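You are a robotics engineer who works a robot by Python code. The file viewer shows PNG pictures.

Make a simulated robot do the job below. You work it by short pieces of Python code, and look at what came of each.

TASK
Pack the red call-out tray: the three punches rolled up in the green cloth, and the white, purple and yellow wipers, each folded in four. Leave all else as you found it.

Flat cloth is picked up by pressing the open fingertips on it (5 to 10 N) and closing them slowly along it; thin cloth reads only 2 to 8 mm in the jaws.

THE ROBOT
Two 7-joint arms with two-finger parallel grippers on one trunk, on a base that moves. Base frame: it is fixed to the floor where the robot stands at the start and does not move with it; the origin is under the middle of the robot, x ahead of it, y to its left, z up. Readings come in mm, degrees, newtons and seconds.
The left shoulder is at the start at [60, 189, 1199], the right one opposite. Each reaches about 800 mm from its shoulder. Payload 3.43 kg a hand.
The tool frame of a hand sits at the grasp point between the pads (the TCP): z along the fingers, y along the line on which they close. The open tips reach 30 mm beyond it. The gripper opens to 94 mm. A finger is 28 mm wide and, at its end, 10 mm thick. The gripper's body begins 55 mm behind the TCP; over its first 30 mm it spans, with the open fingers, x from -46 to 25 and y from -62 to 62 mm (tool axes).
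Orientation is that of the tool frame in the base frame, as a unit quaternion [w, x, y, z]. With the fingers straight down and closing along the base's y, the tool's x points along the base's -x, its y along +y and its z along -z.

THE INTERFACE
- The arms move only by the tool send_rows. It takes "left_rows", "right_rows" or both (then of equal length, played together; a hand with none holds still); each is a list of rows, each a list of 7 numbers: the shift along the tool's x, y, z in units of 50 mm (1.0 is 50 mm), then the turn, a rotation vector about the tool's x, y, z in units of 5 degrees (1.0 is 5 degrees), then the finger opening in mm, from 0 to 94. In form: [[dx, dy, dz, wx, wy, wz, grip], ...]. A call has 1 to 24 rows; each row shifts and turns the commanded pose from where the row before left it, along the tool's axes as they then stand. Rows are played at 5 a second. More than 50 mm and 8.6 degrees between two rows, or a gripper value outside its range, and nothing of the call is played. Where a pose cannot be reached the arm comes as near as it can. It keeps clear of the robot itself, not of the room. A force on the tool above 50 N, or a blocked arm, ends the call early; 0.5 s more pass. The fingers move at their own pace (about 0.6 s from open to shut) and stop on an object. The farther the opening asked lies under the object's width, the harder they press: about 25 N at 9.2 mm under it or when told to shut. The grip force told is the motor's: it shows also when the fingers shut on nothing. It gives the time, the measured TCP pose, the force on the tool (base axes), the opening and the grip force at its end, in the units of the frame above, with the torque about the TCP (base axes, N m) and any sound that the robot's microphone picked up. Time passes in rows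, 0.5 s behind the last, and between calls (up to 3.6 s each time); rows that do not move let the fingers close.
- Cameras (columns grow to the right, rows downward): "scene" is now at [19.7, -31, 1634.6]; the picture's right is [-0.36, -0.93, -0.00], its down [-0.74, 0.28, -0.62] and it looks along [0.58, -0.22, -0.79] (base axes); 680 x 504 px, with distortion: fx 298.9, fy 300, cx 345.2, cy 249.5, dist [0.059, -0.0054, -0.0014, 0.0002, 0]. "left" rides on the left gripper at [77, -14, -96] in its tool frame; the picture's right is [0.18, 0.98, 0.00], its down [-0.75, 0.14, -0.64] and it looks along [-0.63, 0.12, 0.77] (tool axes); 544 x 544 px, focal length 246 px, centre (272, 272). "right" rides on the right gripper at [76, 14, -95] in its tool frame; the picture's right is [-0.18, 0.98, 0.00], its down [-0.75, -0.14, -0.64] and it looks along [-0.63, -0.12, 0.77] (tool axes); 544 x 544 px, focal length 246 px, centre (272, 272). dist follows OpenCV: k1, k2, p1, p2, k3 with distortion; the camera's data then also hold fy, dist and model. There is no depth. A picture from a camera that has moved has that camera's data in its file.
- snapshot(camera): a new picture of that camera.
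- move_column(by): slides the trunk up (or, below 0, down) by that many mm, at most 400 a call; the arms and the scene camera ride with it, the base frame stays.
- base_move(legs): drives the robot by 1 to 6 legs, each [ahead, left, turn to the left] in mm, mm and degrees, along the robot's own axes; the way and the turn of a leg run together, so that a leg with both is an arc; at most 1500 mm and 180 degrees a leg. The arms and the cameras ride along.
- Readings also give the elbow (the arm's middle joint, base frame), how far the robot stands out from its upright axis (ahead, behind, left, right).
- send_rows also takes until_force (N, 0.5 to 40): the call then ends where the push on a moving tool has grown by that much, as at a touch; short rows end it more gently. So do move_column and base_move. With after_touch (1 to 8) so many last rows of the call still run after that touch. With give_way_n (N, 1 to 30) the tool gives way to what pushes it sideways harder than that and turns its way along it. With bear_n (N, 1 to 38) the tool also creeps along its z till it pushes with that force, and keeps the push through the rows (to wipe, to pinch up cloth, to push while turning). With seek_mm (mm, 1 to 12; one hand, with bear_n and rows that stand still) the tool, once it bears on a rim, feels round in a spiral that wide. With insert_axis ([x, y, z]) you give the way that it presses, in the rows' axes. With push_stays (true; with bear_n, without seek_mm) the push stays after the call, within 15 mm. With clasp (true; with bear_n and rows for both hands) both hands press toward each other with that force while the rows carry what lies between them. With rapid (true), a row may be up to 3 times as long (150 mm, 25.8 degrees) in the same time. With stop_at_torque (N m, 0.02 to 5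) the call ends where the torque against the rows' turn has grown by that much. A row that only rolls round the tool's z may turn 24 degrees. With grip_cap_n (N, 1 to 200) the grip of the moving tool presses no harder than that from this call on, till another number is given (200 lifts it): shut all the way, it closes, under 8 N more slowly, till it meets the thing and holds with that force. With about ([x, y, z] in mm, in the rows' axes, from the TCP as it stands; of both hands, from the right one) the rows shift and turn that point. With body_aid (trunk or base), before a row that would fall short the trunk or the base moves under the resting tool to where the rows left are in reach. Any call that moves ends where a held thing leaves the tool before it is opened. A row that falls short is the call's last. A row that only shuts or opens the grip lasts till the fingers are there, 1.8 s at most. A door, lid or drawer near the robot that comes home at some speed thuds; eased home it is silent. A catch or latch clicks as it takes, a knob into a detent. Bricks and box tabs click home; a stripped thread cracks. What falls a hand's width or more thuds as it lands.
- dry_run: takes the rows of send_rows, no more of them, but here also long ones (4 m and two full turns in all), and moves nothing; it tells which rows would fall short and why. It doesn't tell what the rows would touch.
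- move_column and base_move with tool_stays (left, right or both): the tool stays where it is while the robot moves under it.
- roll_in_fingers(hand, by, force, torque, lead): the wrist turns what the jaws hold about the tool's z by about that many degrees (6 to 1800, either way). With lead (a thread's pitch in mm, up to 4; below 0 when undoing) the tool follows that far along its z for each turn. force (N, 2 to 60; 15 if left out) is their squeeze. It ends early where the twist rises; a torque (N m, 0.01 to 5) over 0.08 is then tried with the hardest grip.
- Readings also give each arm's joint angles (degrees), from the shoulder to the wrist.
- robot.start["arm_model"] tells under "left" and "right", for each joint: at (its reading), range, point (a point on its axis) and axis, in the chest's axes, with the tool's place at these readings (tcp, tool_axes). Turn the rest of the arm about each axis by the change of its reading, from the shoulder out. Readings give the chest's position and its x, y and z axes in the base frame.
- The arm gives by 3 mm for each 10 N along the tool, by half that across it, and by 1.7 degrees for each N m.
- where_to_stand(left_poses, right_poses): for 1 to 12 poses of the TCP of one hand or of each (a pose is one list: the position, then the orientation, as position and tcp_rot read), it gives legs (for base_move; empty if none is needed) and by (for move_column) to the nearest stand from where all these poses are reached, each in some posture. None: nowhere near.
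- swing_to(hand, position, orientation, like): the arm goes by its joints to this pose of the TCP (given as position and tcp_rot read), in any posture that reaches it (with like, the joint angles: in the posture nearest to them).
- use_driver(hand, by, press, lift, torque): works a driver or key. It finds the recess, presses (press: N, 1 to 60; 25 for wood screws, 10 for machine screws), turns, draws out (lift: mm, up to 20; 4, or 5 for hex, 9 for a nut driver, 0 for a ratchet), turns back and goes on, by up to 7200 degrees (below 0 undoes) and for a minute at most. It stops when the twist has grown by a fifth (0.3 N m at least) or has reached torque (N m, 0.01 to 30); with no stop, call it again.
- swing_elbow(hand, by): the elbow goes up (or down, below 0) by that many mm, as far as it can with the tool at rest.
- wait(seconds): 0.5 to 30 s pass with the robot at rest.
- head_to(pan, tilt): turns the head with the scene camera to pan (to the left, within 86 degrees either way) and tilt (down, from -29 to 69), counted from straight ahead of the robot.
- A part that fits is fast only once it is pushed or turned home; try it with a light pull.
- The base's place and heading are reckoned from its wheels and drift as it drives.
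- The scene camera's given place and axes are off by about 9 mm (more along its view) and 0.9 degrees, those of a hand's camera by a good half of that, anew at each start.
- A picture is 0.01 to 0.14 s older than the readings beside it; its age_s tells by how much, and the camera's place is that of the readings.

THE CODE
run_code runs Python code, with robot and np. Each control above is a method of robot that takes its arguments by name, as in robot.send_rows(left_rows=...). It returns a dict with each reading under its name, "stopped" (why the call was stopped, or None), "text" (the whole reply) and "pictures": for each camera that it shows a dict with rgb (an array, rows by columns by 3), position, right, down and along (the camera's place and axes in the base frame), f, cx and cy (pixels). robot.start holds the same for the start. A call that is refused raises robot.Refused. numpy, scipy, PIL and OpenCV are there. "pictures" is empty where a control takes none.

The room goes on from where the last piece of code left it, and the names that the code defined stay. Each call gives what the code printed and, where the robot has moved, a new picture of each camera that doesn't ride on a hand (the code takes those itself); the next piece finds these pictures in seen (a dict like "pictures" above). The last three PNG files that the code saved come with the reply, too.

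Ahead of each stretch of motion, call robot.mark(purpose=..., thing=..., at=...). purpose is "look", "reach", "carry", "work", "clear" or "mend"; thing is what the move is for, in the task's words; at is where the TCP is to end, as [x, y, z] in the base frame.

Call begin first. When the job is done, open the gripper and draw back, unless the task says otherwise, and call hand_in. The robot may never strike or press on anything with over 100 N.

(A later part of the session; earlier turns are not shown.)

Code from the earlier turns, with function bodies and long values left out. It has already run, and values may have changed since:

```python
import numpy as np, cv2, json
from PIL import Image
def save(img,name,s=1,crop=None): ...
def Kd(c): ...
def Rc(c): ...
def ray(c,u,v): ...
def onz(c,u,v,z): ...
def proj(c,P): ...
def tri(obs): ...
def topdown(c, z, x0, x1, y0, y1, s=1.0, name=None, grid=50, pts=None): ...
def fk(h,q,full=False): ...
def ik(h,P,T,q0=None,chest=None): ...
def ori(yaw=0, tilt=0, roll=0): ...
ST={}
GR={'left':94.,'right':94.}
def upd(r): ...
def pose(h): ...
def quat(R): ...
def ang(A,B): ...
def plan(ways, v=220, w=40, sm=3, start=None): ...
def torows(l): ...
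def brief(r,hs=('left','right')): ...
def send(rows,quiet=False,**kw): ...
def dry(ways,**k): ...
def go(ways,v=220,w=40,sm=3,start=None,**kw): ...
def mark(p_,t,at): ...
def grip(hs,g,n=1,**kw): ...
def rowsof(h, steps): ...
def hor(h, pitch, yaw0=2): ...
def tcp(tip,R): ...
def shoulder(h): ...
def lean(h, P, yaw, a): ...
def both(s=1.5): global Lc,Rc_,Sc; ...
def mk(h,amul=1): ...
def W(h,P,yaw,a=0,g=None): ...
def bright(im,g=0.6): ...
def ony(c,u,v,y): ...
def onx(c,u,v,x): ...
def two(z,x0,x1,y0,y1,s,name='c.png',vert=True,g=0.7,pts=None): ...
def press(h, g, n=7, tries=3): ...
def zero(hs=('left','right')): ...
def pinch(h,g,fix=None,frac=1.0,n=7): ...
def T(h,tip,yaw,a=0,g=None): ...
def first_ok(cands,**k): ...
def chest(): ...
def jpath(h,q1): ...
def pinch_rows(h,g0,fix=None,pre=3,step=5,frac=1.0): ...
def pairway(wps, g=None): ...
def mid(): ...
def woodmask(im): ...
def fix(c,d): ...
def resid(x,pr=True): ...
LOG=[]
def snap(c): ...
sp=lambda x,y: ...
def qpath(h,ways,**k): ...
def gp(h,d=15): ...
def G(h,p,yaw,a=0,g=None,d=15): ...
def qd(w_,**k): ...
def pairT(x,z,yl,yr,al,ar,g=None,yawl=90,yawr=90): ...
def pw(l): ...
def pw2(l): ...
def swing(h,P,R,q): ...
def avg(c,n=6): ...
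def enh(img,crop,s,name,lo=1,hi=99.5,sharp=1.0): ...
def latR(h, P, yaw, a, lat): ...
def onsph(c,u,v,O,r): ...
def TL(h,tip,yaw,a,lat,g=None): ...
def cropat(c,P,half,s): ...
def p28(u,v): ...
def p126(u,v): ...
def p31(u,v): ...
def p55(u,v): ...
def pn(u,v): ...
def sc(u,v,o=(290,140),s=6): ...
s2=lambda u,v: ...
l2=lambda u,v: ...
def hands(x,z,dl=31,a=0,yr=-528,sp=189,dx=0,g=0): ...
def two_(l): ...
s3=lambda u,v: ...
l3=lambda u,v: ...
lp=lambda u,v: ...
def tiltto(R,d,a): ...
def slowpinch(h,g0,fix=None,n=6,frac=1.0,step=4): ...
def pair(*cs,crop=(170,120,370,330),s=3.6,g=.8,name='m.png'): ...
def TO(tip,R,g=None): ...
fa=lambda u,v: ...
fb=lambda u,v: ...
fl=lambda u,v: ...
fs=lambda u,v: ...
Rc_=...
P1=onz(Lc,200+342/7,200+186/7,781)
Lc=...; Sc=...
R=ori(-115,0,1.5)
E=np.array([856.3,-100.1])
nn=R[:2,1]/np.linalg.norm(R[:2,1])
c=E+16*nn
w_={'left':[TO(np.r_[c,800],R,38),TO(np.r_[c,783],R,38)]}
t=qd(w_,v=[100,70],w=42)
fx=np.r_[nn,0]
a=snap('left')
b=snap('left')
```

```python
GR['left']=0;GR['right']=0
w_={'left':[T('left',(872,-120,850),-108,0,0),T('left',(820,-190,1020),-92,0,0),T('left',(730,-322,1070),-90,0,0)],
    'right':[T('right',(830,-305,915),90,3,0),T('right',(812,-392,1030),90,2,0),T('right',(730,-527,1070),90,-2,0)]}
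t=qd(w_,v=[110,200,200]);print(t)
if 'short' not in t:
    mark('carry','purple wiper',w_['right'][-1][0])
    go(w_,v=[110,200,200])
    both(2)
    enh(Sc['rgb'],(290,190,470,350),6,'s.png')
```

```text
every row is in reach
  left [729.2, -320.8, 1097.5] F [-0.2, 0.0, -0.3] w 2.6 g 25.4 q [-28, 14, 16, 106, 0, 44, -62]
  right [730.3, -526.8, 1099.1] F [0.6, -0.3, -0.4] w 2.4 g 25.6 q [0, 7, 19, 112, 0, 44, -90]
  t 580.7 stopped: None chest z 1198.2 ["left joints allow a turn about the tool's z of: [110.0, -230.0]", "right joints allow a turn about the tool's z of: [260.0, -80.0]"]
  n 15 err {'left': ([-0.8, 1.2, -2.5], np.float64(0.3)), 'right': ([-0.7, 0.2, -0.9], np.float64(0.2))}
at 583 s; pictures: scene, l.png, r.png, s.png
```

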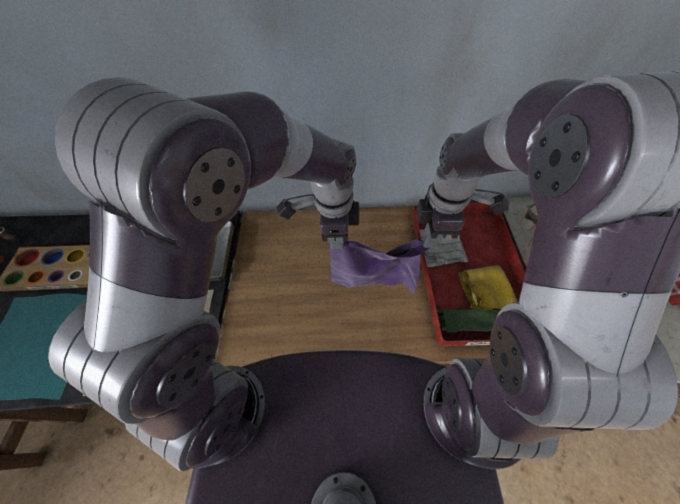

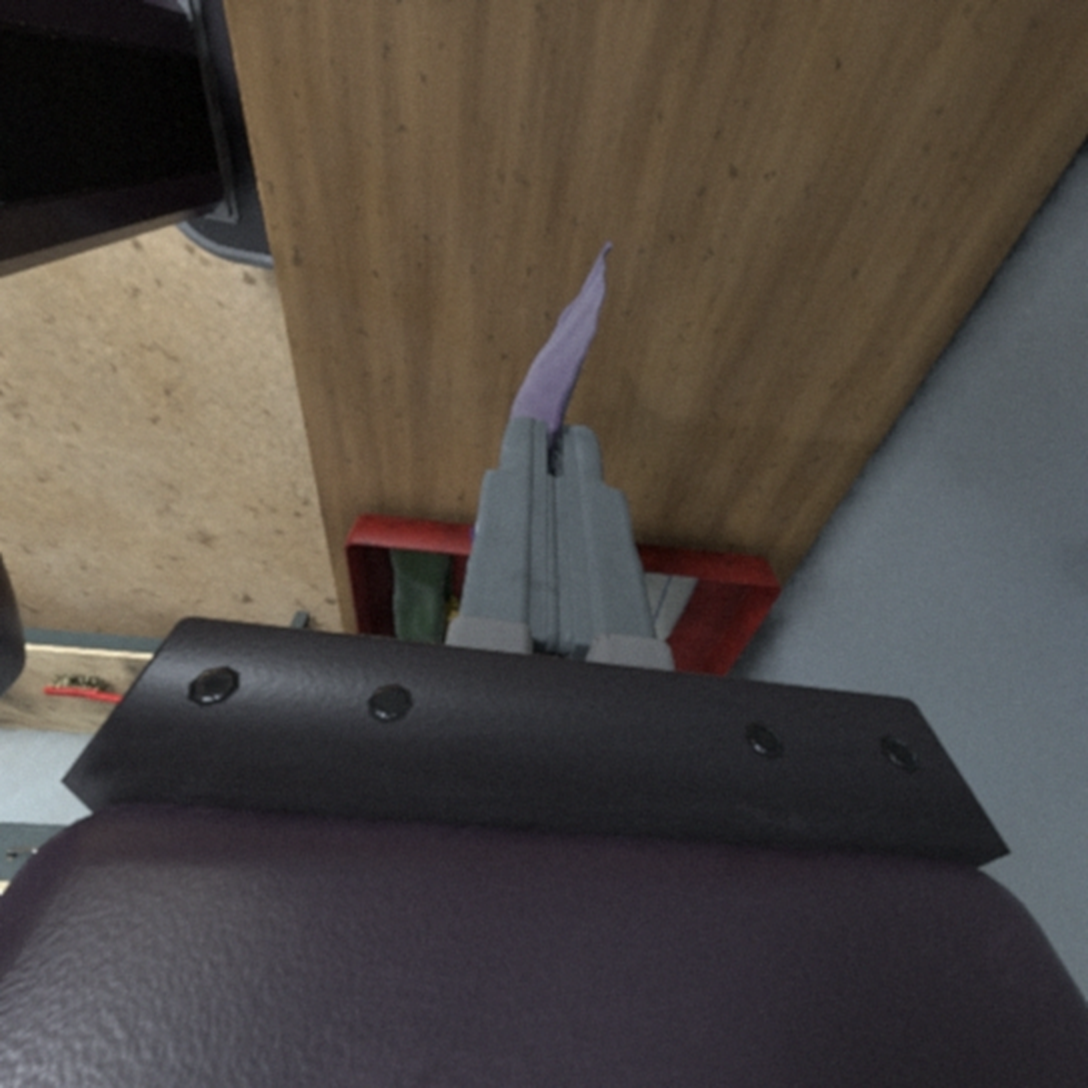

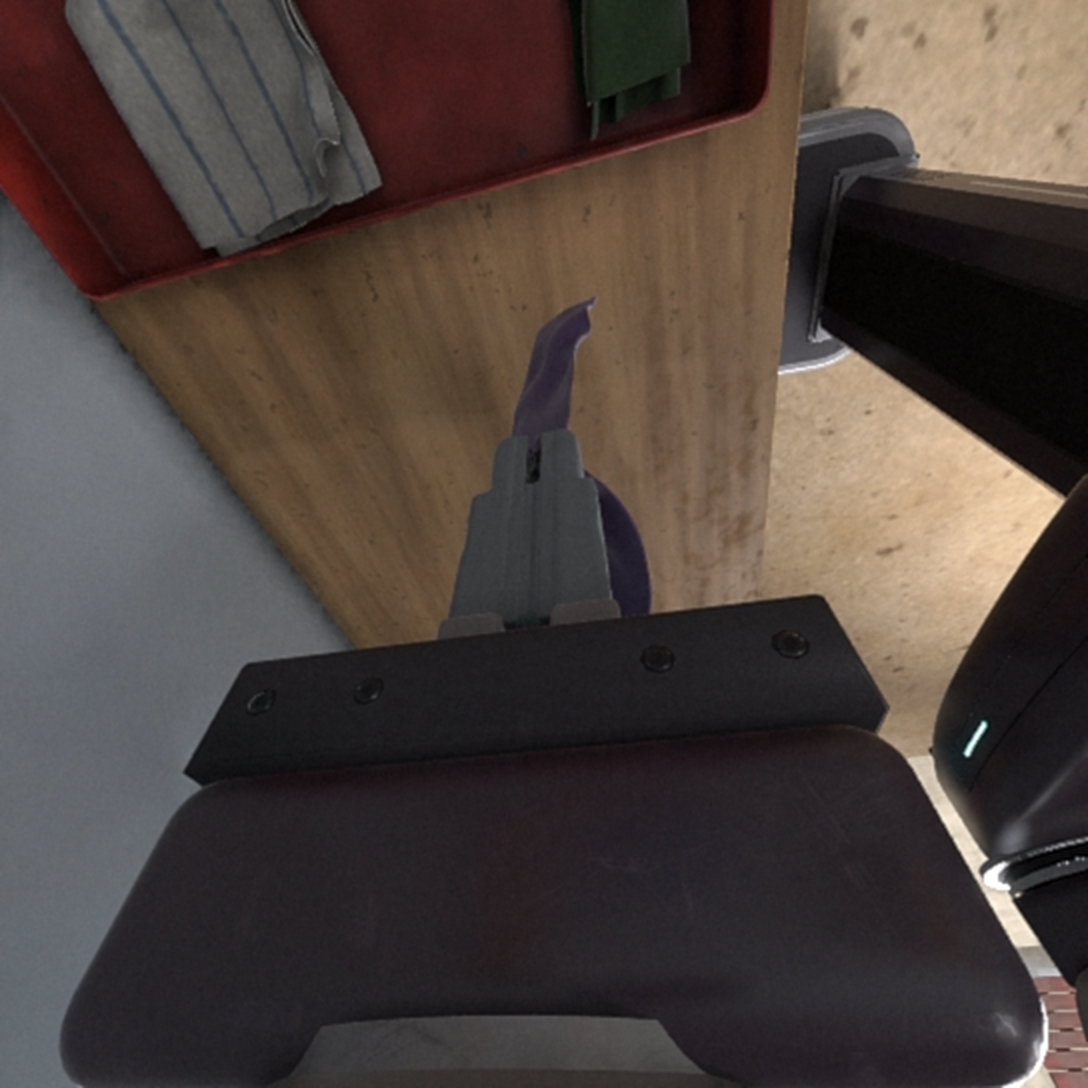

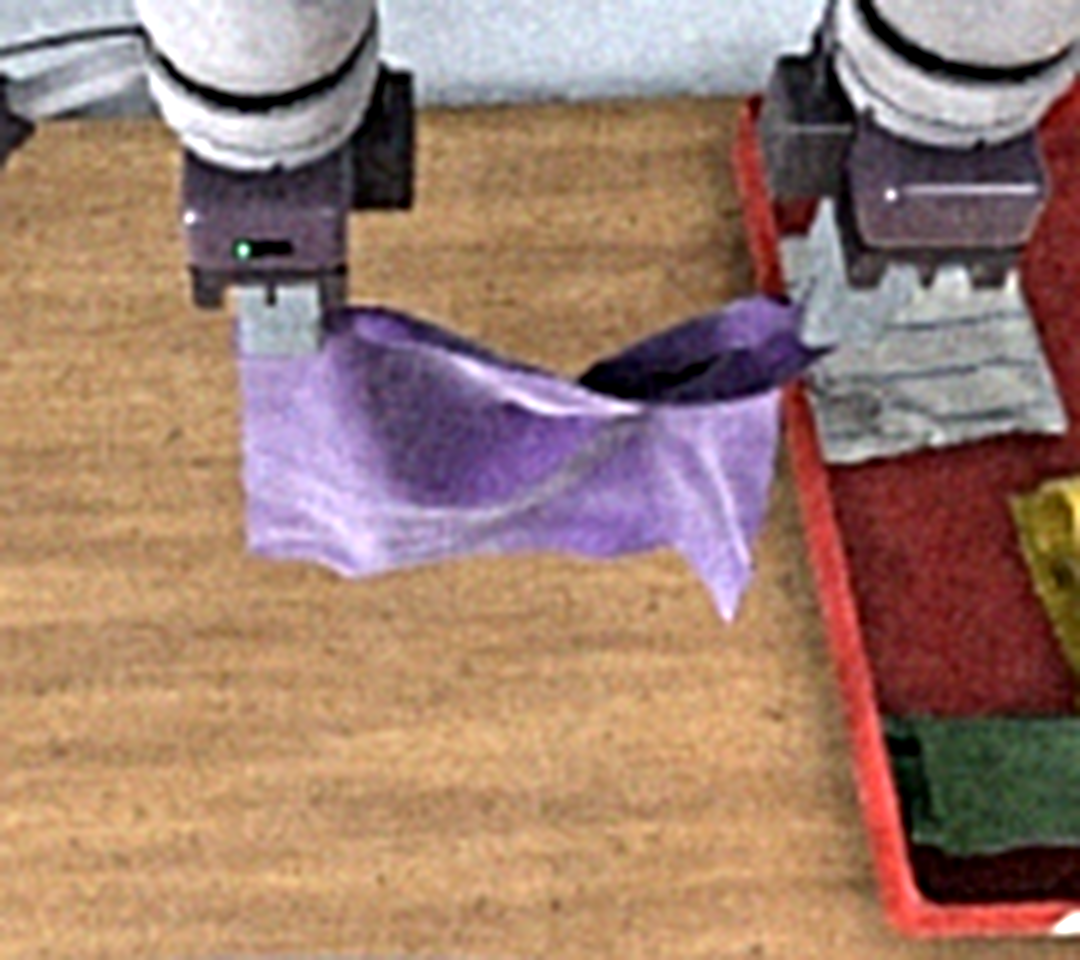

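```python
Sc=avg('scene',3);Lc=avg('left',2);Rc_=avg('right',2)
s4=lambda u,v:(Sc,290+u/6,190+v/6)
print('C',tri([s4(250,552),(Lc,610/2,243/2)]))
print('D',tri([s4(730,620),(Rc_,596/2,298/2)]))
for uv in [(238,330),(280,352),(805,335),(835,348),(640,405),(500,365),(740,400),(660,400)]:
    print(uv,onx(*s4(*uv),730).round(),onz(*s4(*uv),1045).round())
print(onz(Rc_,650/2,590/2,1045).round(),onz(Rc_,650/2,590/2,1030).round())
enh(Sc['rgb'],(320,225,440,305),11,'s.png')
```

```text
C (array([ 773.4, -297.9,  785.5]), [0.9, 0.9])
D (array([ 693. , -520.7,  877.3]), [1.9, 1.9])
(238, 330) [ 730. -306. 1065.] [ 743. -305. 1045.]
(280, 352) [ 730. -321. 1049.] [ 733. -321. 1045.]
(805, 335) [ 730. -518. 1058.] [ 739. -522. 1045.]
(835, 348) [ 730. -531. 1049.] [ 733. -533. 1045.]
(640, 405) [ 730. -464. 1008.] [ 708. -456. 1045.]
(500, 365) [ 730. -405. 1039.] [ 726. -405. 1045.]
(740, 400) [ 730. -503. 1011.] [ 710. -494. 1045.]
(660, 400) [ 730. -471. 1011.] [ 710. -464. 1045.]
[ 697. -445. 1045.] [ 694. -429. 1030.]
at 585 s; pictures: s.png
```

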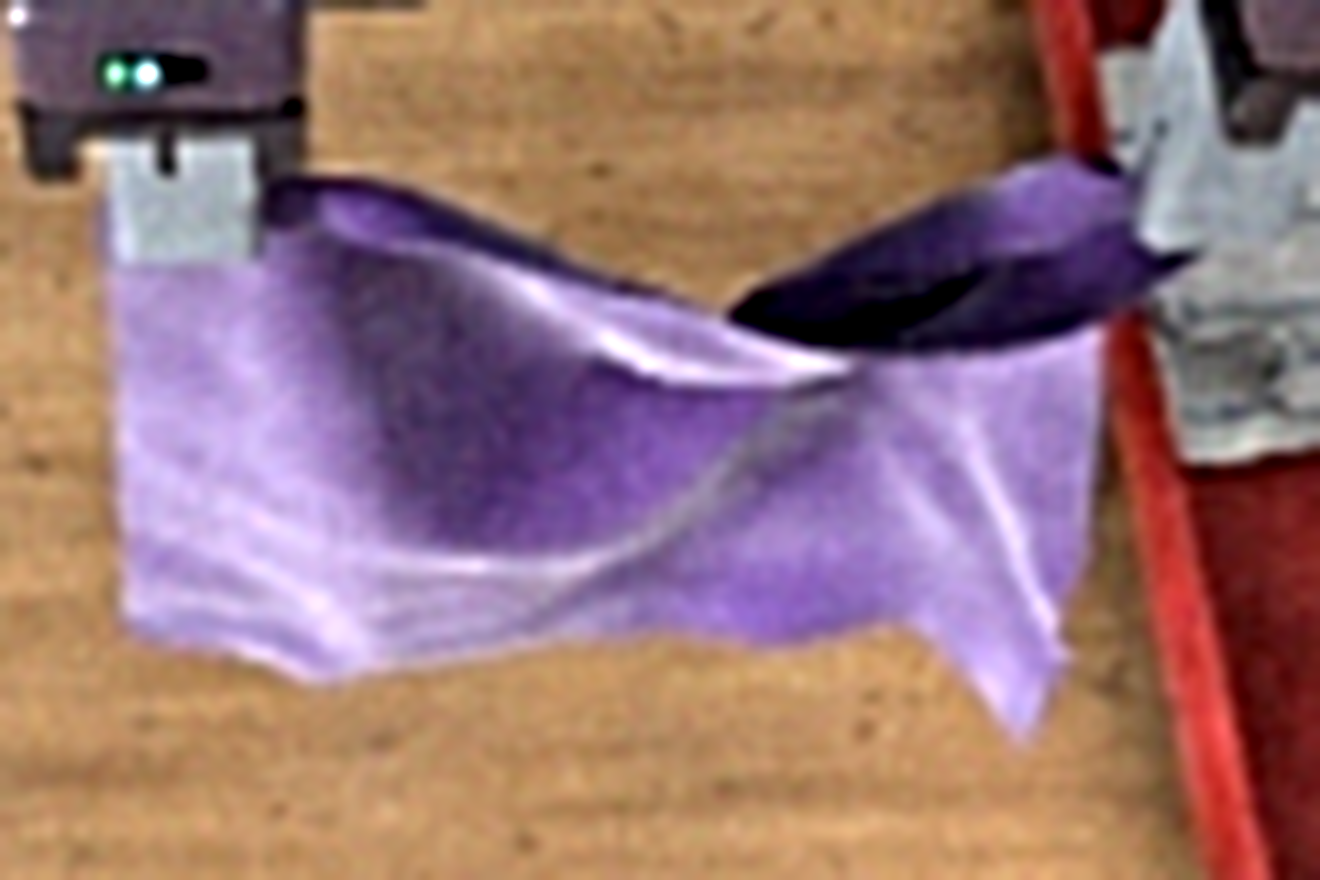

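```python
w_=two_([hands(705,1048,dl=0,a=-3,yr=-530,sp=223)])
t=qd(w_,v=40);print(t)
if 'short' not in t:
    mark('work','purple wiper, first fold',w_['right'][-1][0])
    go(w_,v=40)
```

```text
every row is in reach
  left [706.3, -307.6, 1078.6] F [-0.1, 0.1, -0.2] w 2.6 g 24.6 q [-28, 12, 18, 111, 0, 40, -62]
  right [706.2, -530.3, 1078.4] F [0.8, 0.0, -0.2] w 2.4 g 25.3 q [0, 6, 22, 116, 0, 39, -90]
  t 586.3 stopped: None chest z 1198.2 ["left joints allow a turn about the tool's z of: [110.0, -230.0]", "right joints allow a turn about the tool's z of: [260.0, -80.0]"]
  n 7 err {'left': ([0.8, -0.4, 0.6], np.float64(0.2)), 'right': ([-0.4, -0.3, 0.4], np.float64(0.2))}
at 587 s; pictures: scene
```

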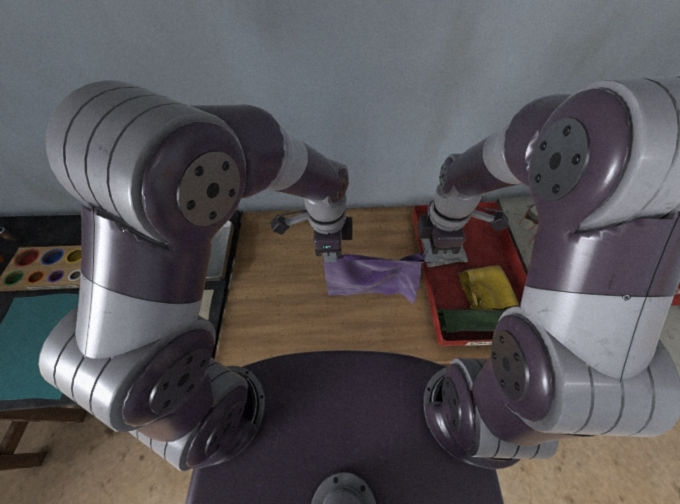

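```python
Sc=avg('scene',3);Lc=avg('left',2);Rc_=avg('right',2)
enh(Sc['rgb'],(310,235,440,320),10,'s.png')
enh(bright(Lc['rgb'],.6),(200,80,360,330),4,'l.png');enh(bright(Rc_['rgb'],.6),(200,110,360,330),4,'r.png')
```

```text
at 587 s; pictures: s.png, l.png, r.png
```

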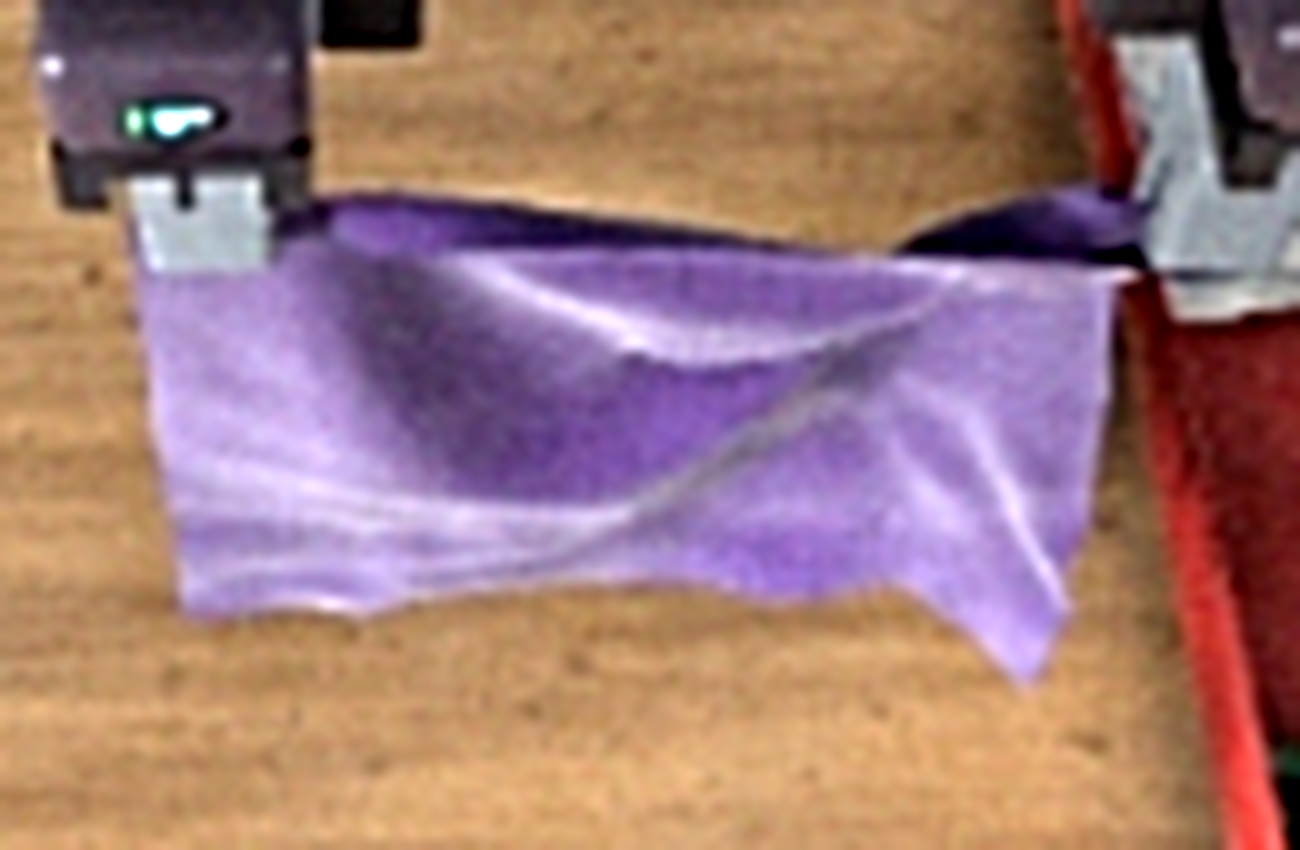

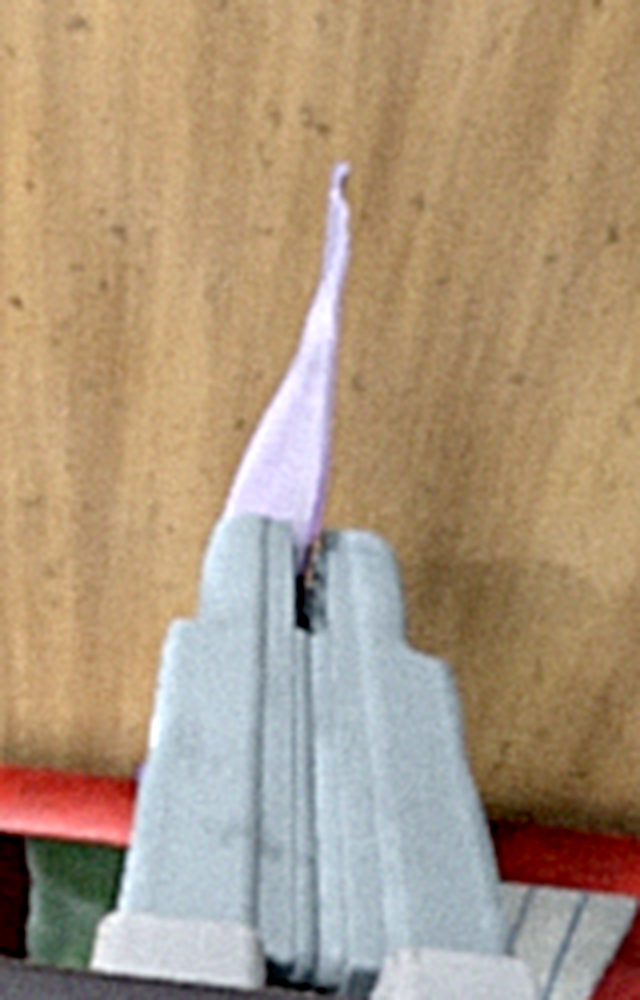

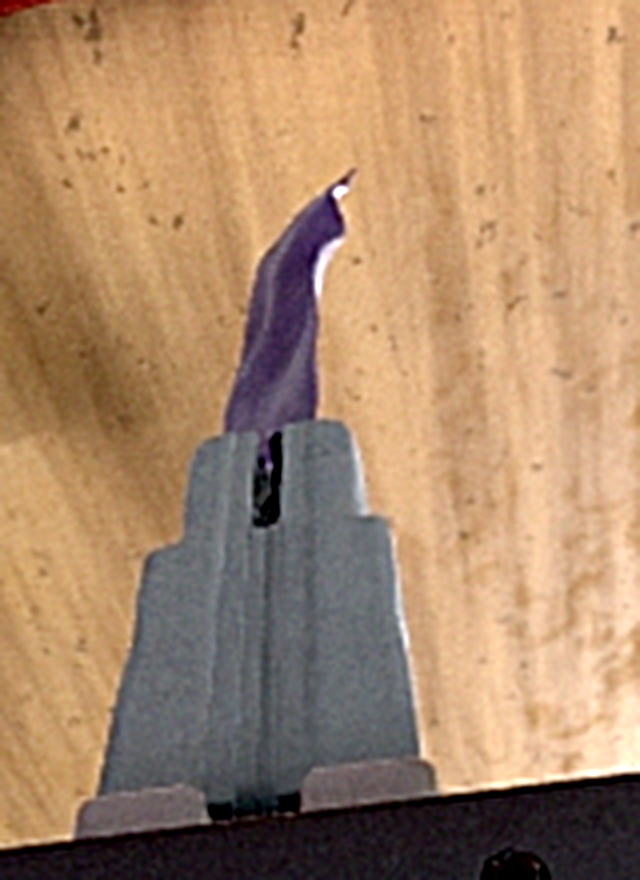

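```python
s5=lambda u,v:(Sc,310+u/10,235+v/10)
print('C',tri([s5(187,615),(Lc,200+343/4,80+162/4)]))
print('D',tri([s5(1027,687),(Rc_,200+354/4,110+168/4)]))
for z in (800,815,830,845):
    print(z,onz(*s5(187,615),z).round(),onz(Lc,200+343/4,80+162/4,z).round(),'|',onz(*s5(1027,687),z).round(),onz(Rc_,200+354/4,110+168/4,z).round(),'mid',onz(*s5(640,582),z).round())
print(onx(*s5(205,272),696),gp('left',30),onx(*s5(1200,272),696),gp('right',30))
```

```text
C (array([ 718.6, -286.2,  795.7]), [5.6, 5.6])
D (array([ 675. , -524.4,  852.1]), [0.0, 0.0])
800 [ 720. -291.  800.] [ 716. -281.  800.] | [ 696. -537.  800.] [ 672. -511.  800.] mid [ 729. -426.  800.]
815 [ 713. -292.  815.] [ 715. -279.  815.] | [ 690. -533.  815.] [ 673. -515.  815.] mid [ 723. -425.  815.]
830 [ 707. -293.  830.] [ 714. -277.  830.] | [ 684. -530.  830.] [ 674. -519.  830.] mid [ 716. -423.  830.]
845 [ 700. -294.  845.] [ 713. -275.  845.] | [ 678. -526.  845.] [ 675. -523.  845.] mid [ 709. -421.  845.]
[ 696.         -307.43791793 1046.74011835] [ 705.83368931 -307.47247023 1048.60389541] [ 696.         -529.07763778 1043.80105889] [ 704.63100406 -530.34018453 1048.44108418]
at 587 s; pictures: none, as the robot has not moved
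```

```python
H=lambda x,z,a:hands(x,z,dl=0,a=a,yr=-530,sp=224)
w_=two_([H(722,1022,-3),H(815,992,0),H(918,892,4)])
t=qd(w_,v=[70,130,120]);print(t)
if 'short' not in t:
    go(w_,v=[70,130,120])
    both(2)
    two(781,680,980,-600,-240,2.6,vert=True,g=.6)
    enh(Sc['rgb'],(290,170,470,320),6,'s.png')
    Image.fromarray(np.hstack([bright(Lc['rgb'],.6),bright(Rc_['rgb'],.6)]).astype(np.uint8)).resize((1632,816),Image.LANCZOS).save('l.png')
```

```text
every row is in reach
  left [914.0, -303.9, 921.5] F [-0.2, -0.2, -0.1] w 2.6 g 25.2 q [-17, 57, 13, 67, 0, 36, -73]
  right [917.2, -529.8, 922.0] F [0.2, 0.8, -0.1] w 2.4 g 24.8 q [0, 54, 17, 69, 0, 36, -91]
  t 590.2 stopped: None chest z 1198.1 ["left joints allow a turn about the tool's z of: [100.0, -240.0]", "right joints allow a turn about the tool's z of: [260.0, -80.0]"]
  n 14 err {'left': ([-1.0, 1.2, -0.3], np.float64(0.5)), 'right': ([1.3, 0.2, 0.1], np.float64(0.4))}
at 590 s; pictures: scene, c.png, s.png, l.png
```

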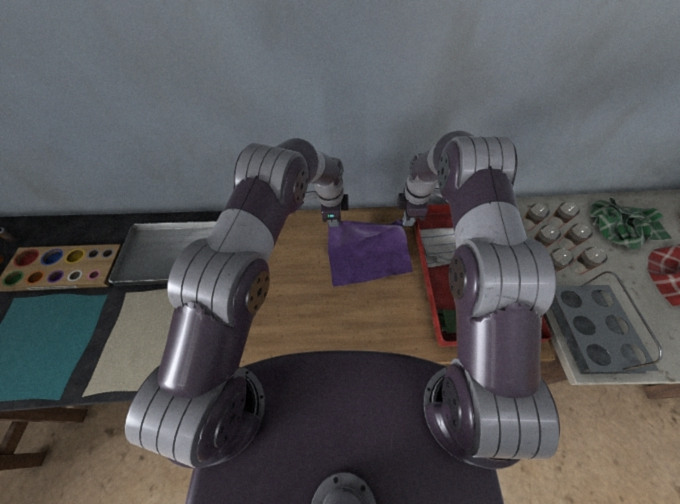

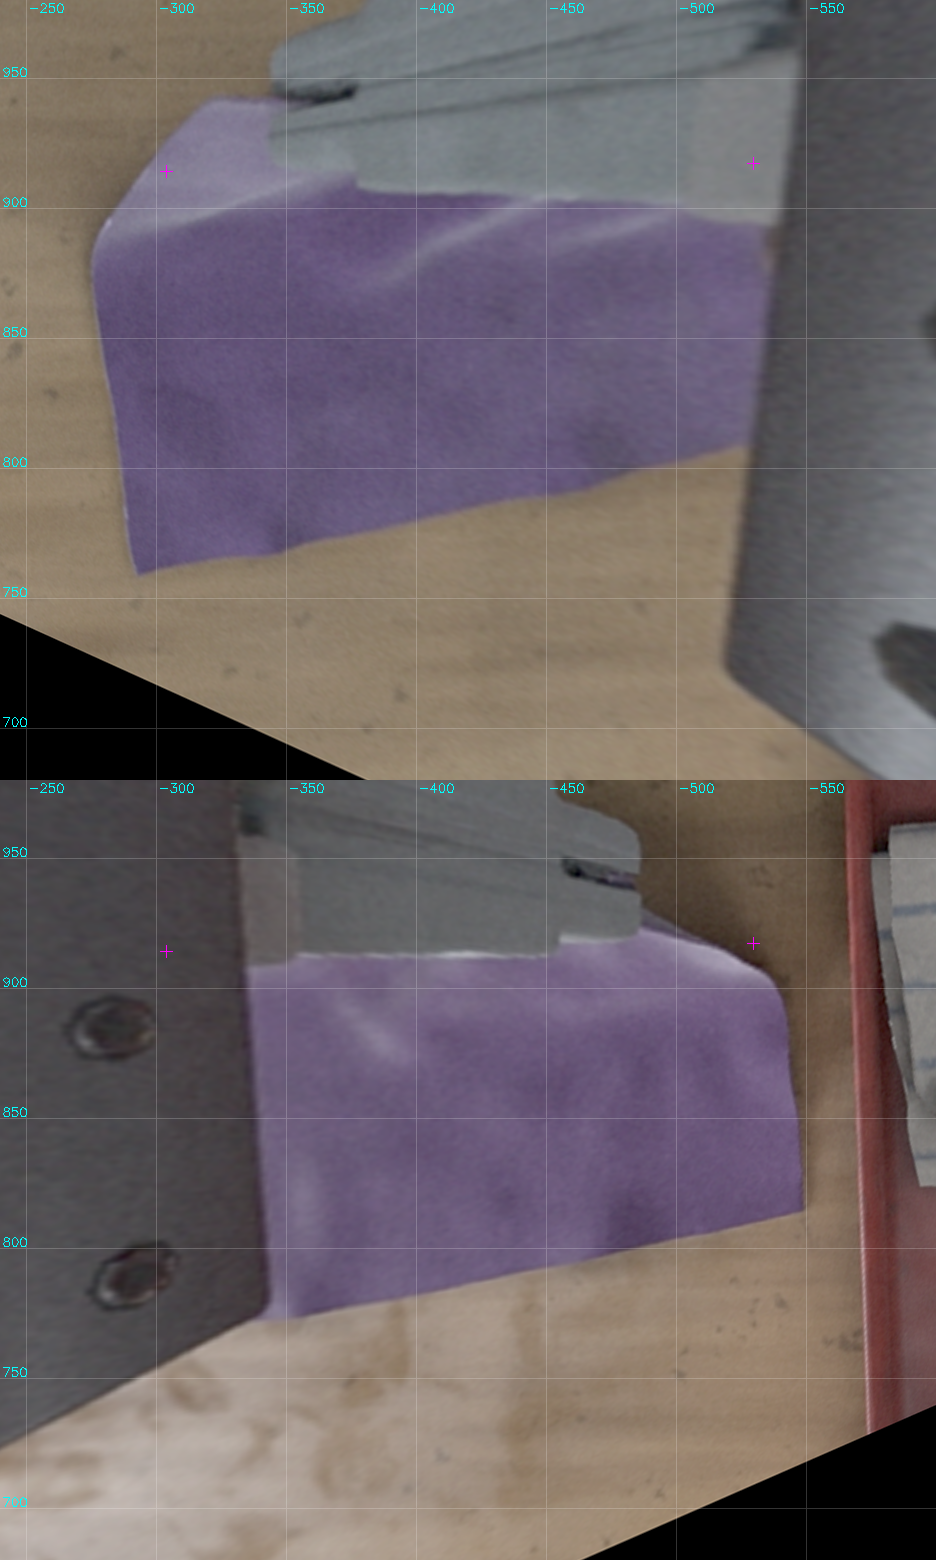

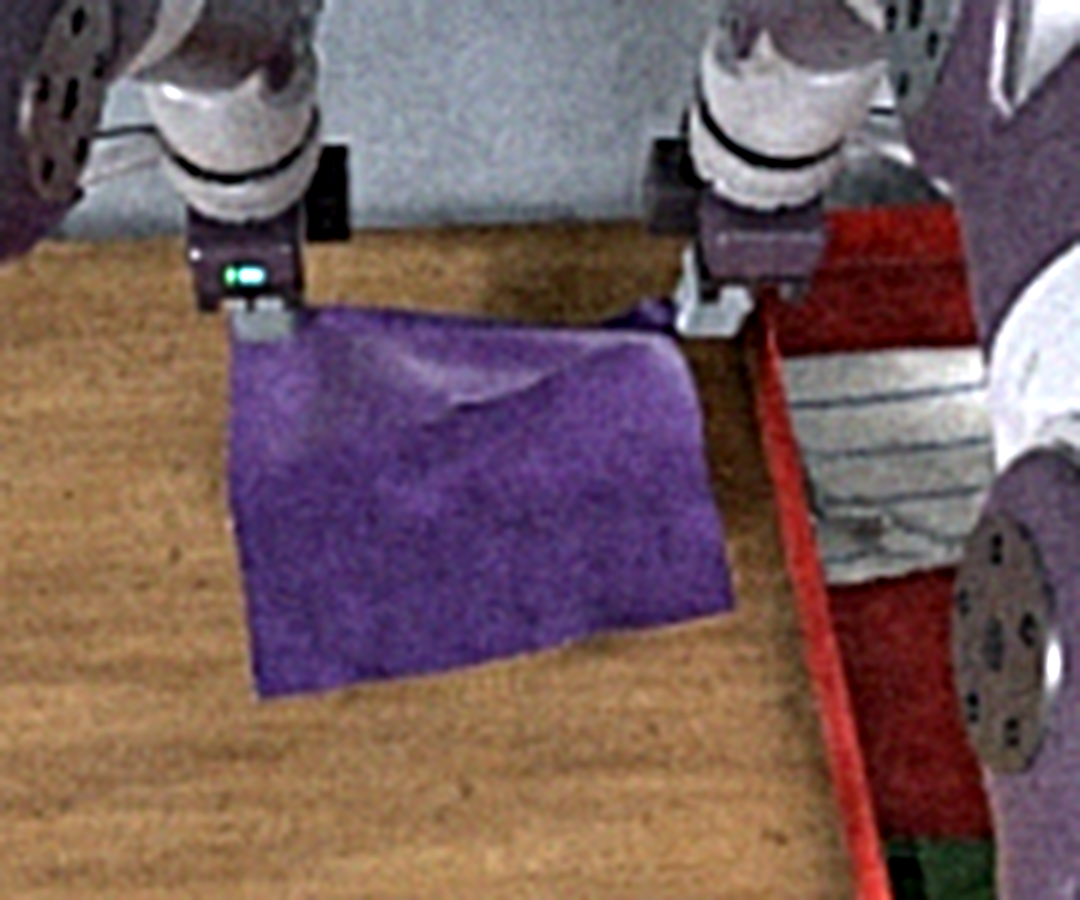

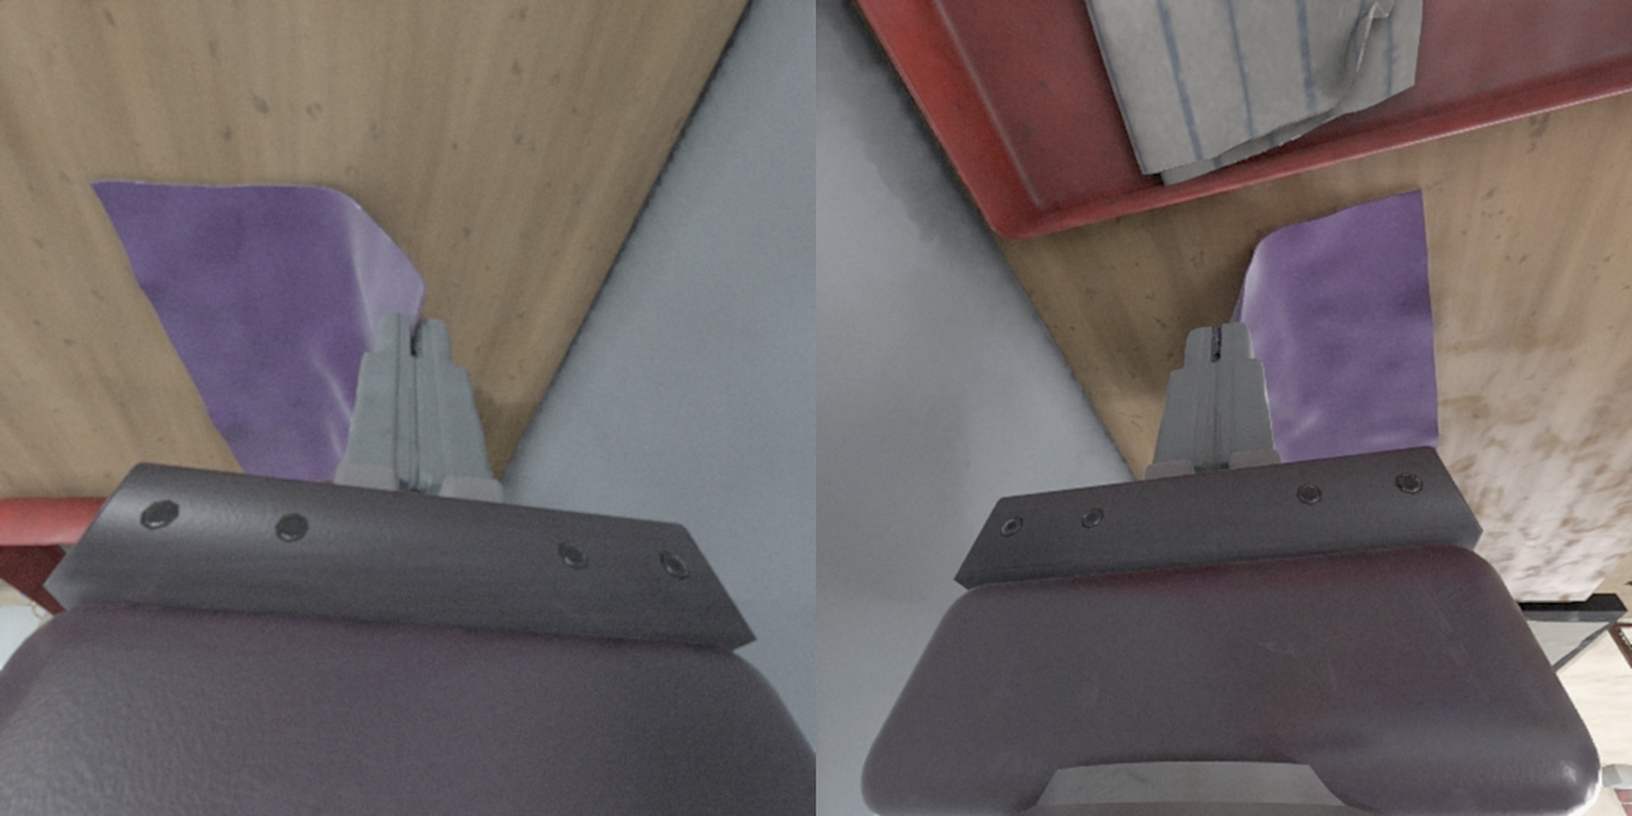

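```python
w_={'right':[T('right',(920,-518,892),0,4,0)]}
t=qd(w_,v=40,w=42);print(t)
if 'short' not in t:
    mark('mend','purple wiper, twisted corner',w_['right'][-1][0])
    go(w_,v=40,w=42)
    Rc_=avg('right',3);Sc=avg('scene',3)
    enh(bright(Rc_['rgb'],.6),(200,100,544,340),4,'r.png')
    enh(Sc['rgb'],(320,200,430,290),11,'s.png')
```

```text
every row is in reach
  right [917.3, -517.6, 922.0] F [-0.7, 1.1, -2.4] w 2.4 g 24.9 q [-2, 54, 17, 68, 0, 37, 1]
  t 593.4 stopped: None chest z 1198.1 ["right joints allow a turn about the tool's z of: [170.0, -170.0]"]
  n 13 err {'right': ([-0.6, 0.4, 0.1], np.float64(0.5))}
at 593 s; pictures: scene, r.png, s.png
```

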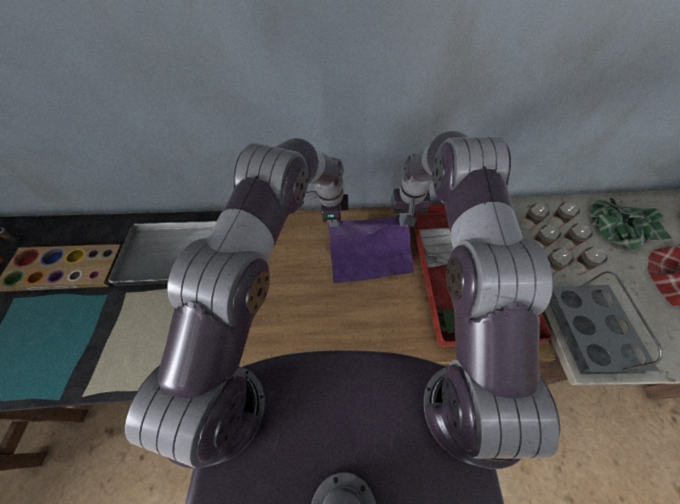

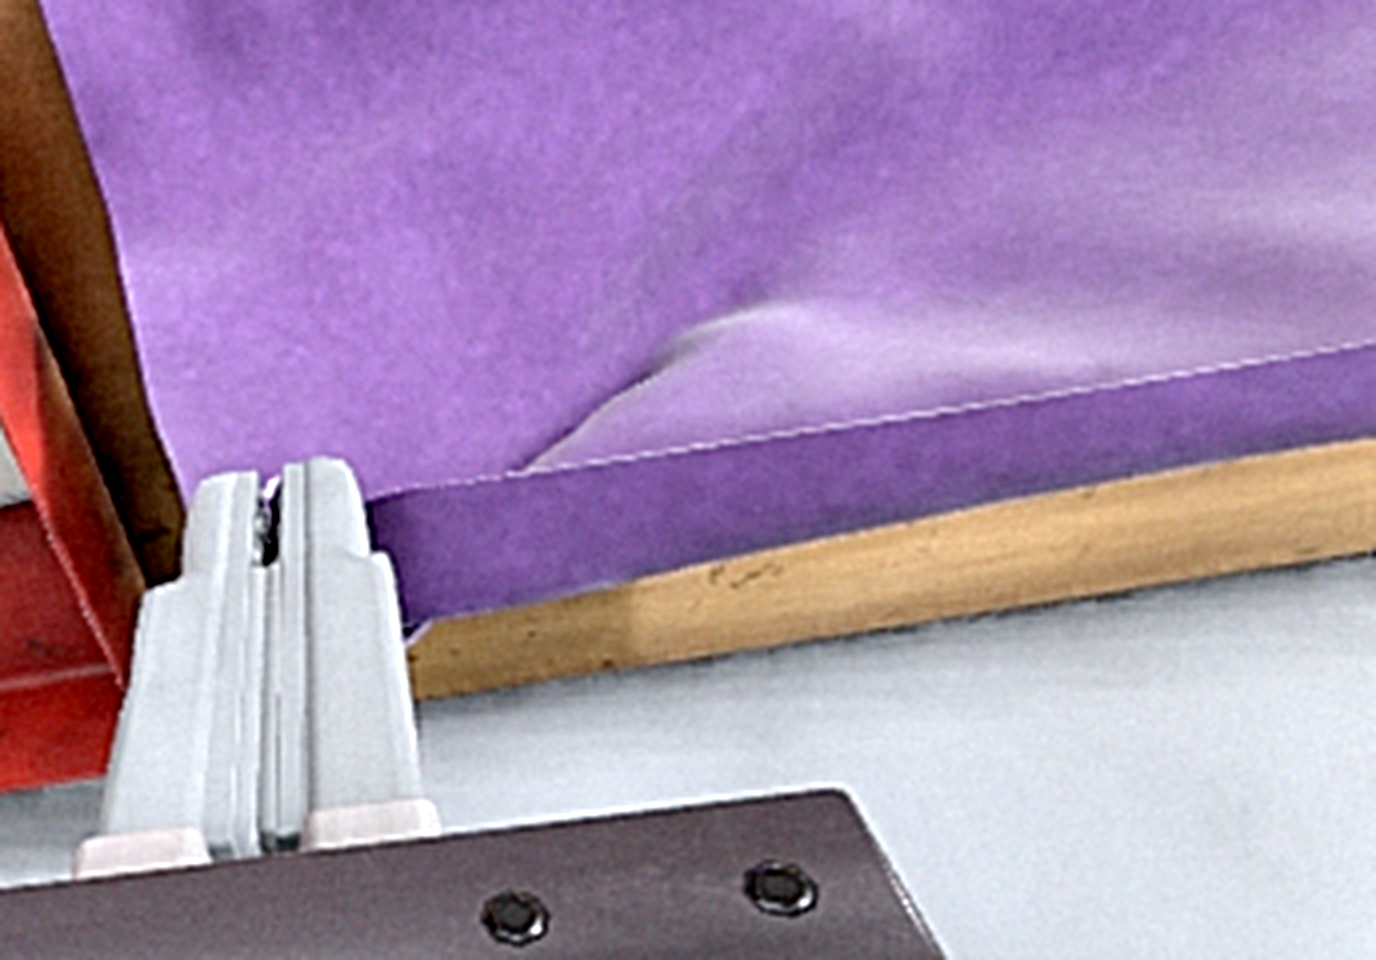

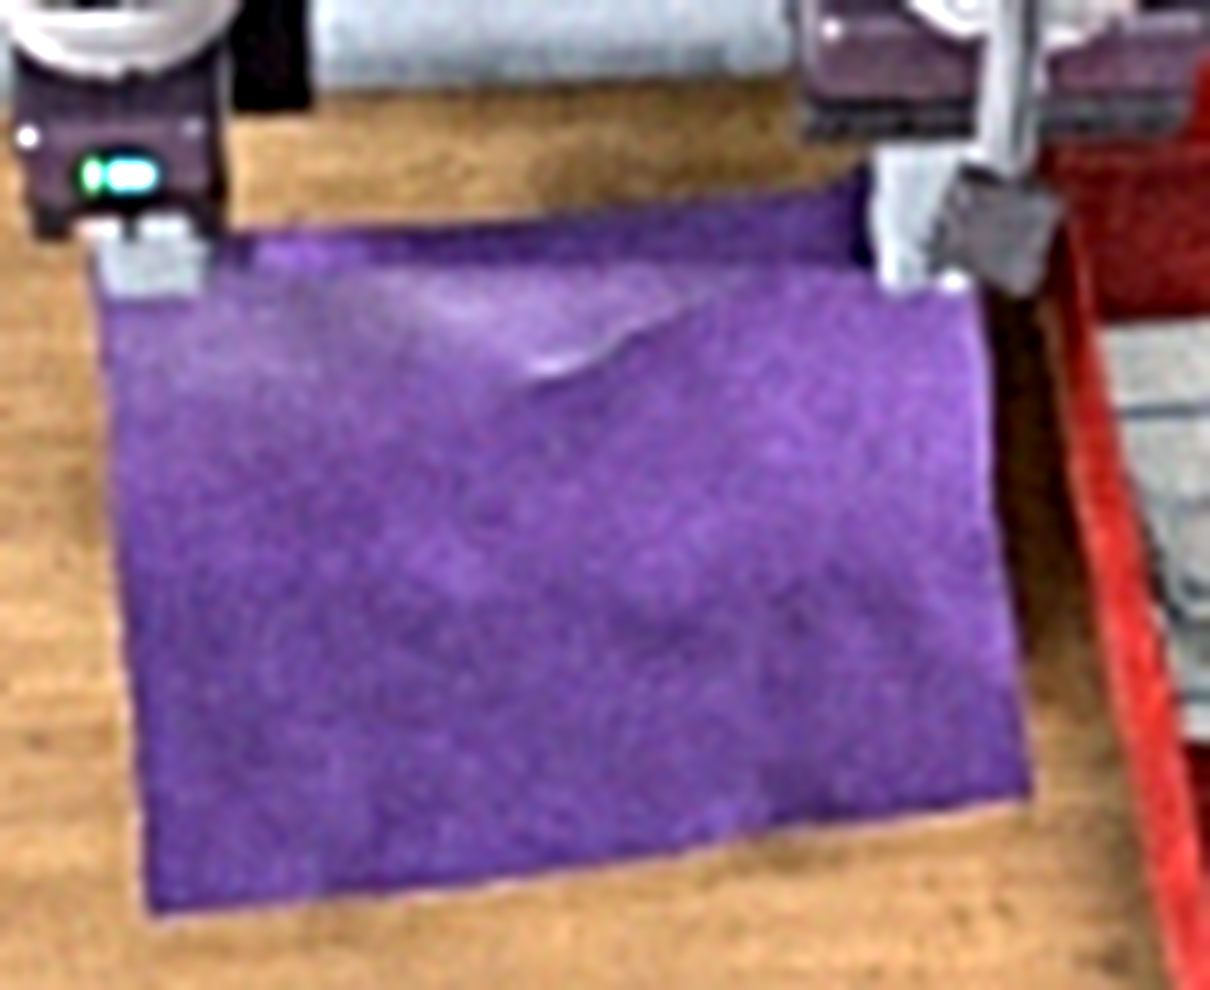

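```python
Lc=avg('left',3)
two(781,720,980,-600,-240,2.8,vert=True,g=.6)
s6=lambda u,v:(Sc,320+u/11,200+v/11)
print('scene now C,D',onz(*s6(150,917),781).round(),onz(*s6(1033,797),781).round())
Sprev=[l[1] for l in LOG if l[0]=='scene'][-4]
print('scene before',onz(Sprev,290+258/6,170+698/6,781).round(),onz(Sprev,290+735/6,170+608/6,781).round())
print(gp('left',30),gp('right',30))
```

```text
scene now C,D [ 772. -305.  781.] [ 808. -559.  781.]
scene before [ 762. -303.  781.] [ 812. -555.  781.]
[ 916.88127859 -304.46706012  891.64853685] [ 919.34001321 -517.7138545   892.06965782]
at 593 s; pictures: c.png
```

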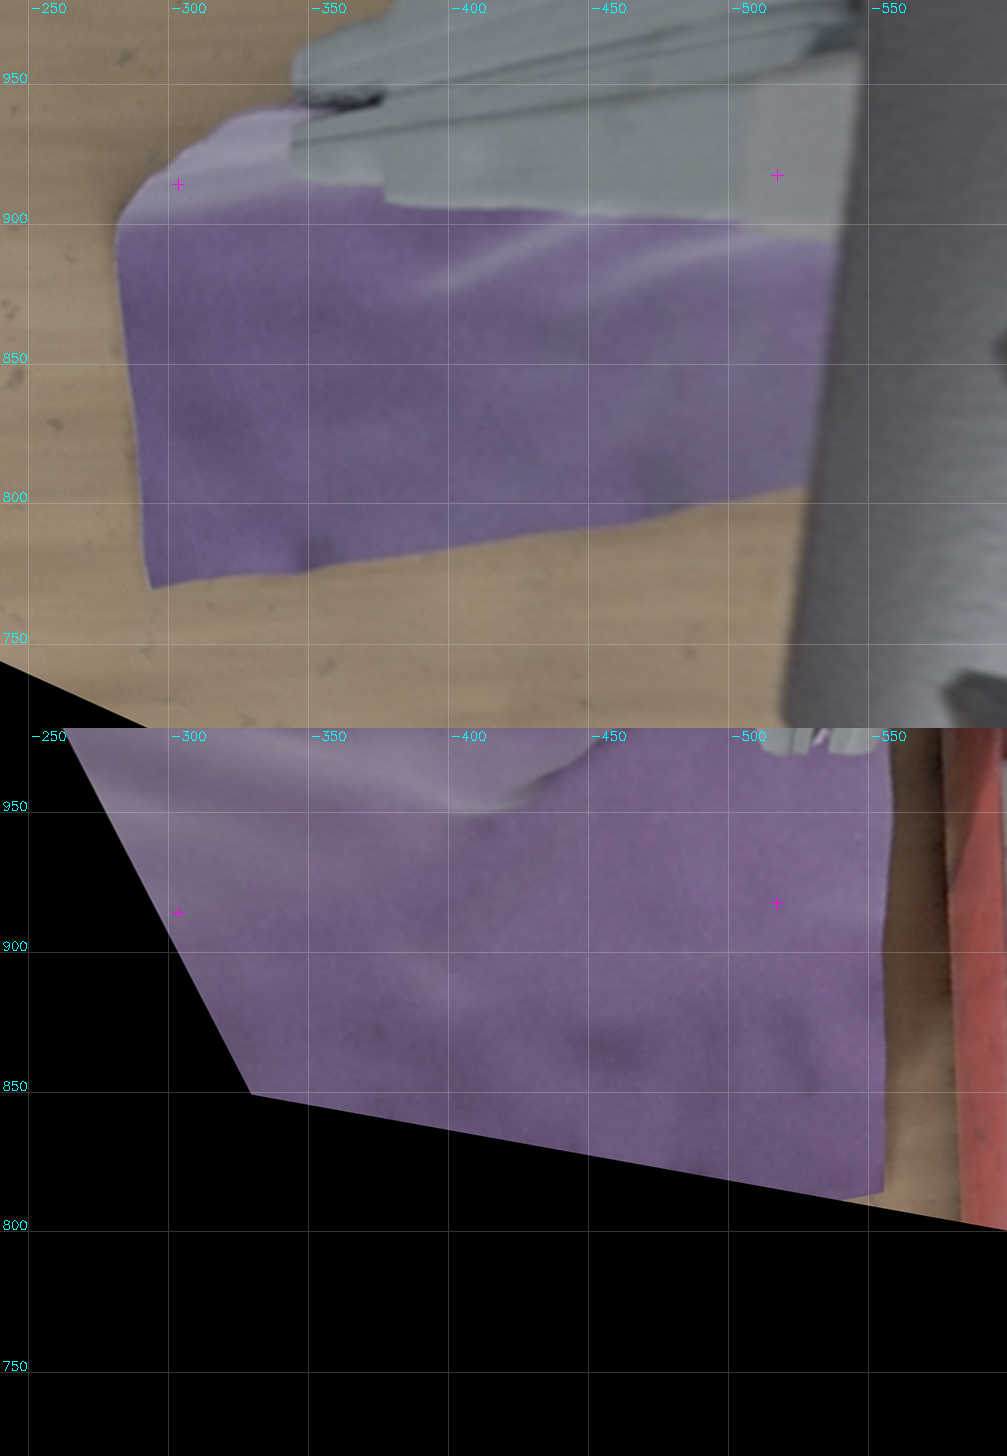

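```python
w_={'left':[T('left',(880,-306,878),-87,3,0),T('left',(835,-308,846),-84,0,0),T('left',(810,-309.5,812),-82,-4,0)],
    'right':[T('right',(895,-521,882),2,2,0),T('right',(850,-524,851),4,0,0),T('right',(826,-526,815),5,-3,0)]}
t=qd(w_,v=85);print(t)
if 'short' not in t:
    mark('work','purple wiper, first fold',tcp([823,-526,795],ori(5)))
    go(w_,v=85)
    both(2);Sc=avg('scene',3)
    two(783,730,980,-600,-250,3,vert=True,g=.6)
    enh(Sc['rgb'],(305,200,445,305),8,'s.png')
    Image.fromarray(np.hstack([bright(Lc['rgb'],.6),bright(Rc_['rgb'],.6)]).astype(np.uint8)).resize((1632,816),Image.LANCZOS).save('l.png')
```

```text
every row is in reach
  left [812.5, -310.6, 841.3] F [0.0, -0.8, -0.1] w 2.6 g 24.7 q [-22, 58, 21, 75, 0, 29, -60]
  right [827.7, -525.6, 844.8] F [-0.2, 1.1, -2.0] w 2.4 g 25.1 q [0, 53, 26, 78, 0, 25, -5]
  t 595.9 stopped: None chest z 1198.1 ["left joints allow a turn about the tool's z of: [110.0, -230.0]", "right joints allow a turn about the tool's z of: [170.0, -160.0]"]
  n 10 err {'left': ([0.6, -0.3, -0.6], np.float64(0.1)), 'right': ([0.1, 0.4, -0.2], np.float64(0.4))}
at 596 s; pictures: scene, c.png, s.png, l.png
```

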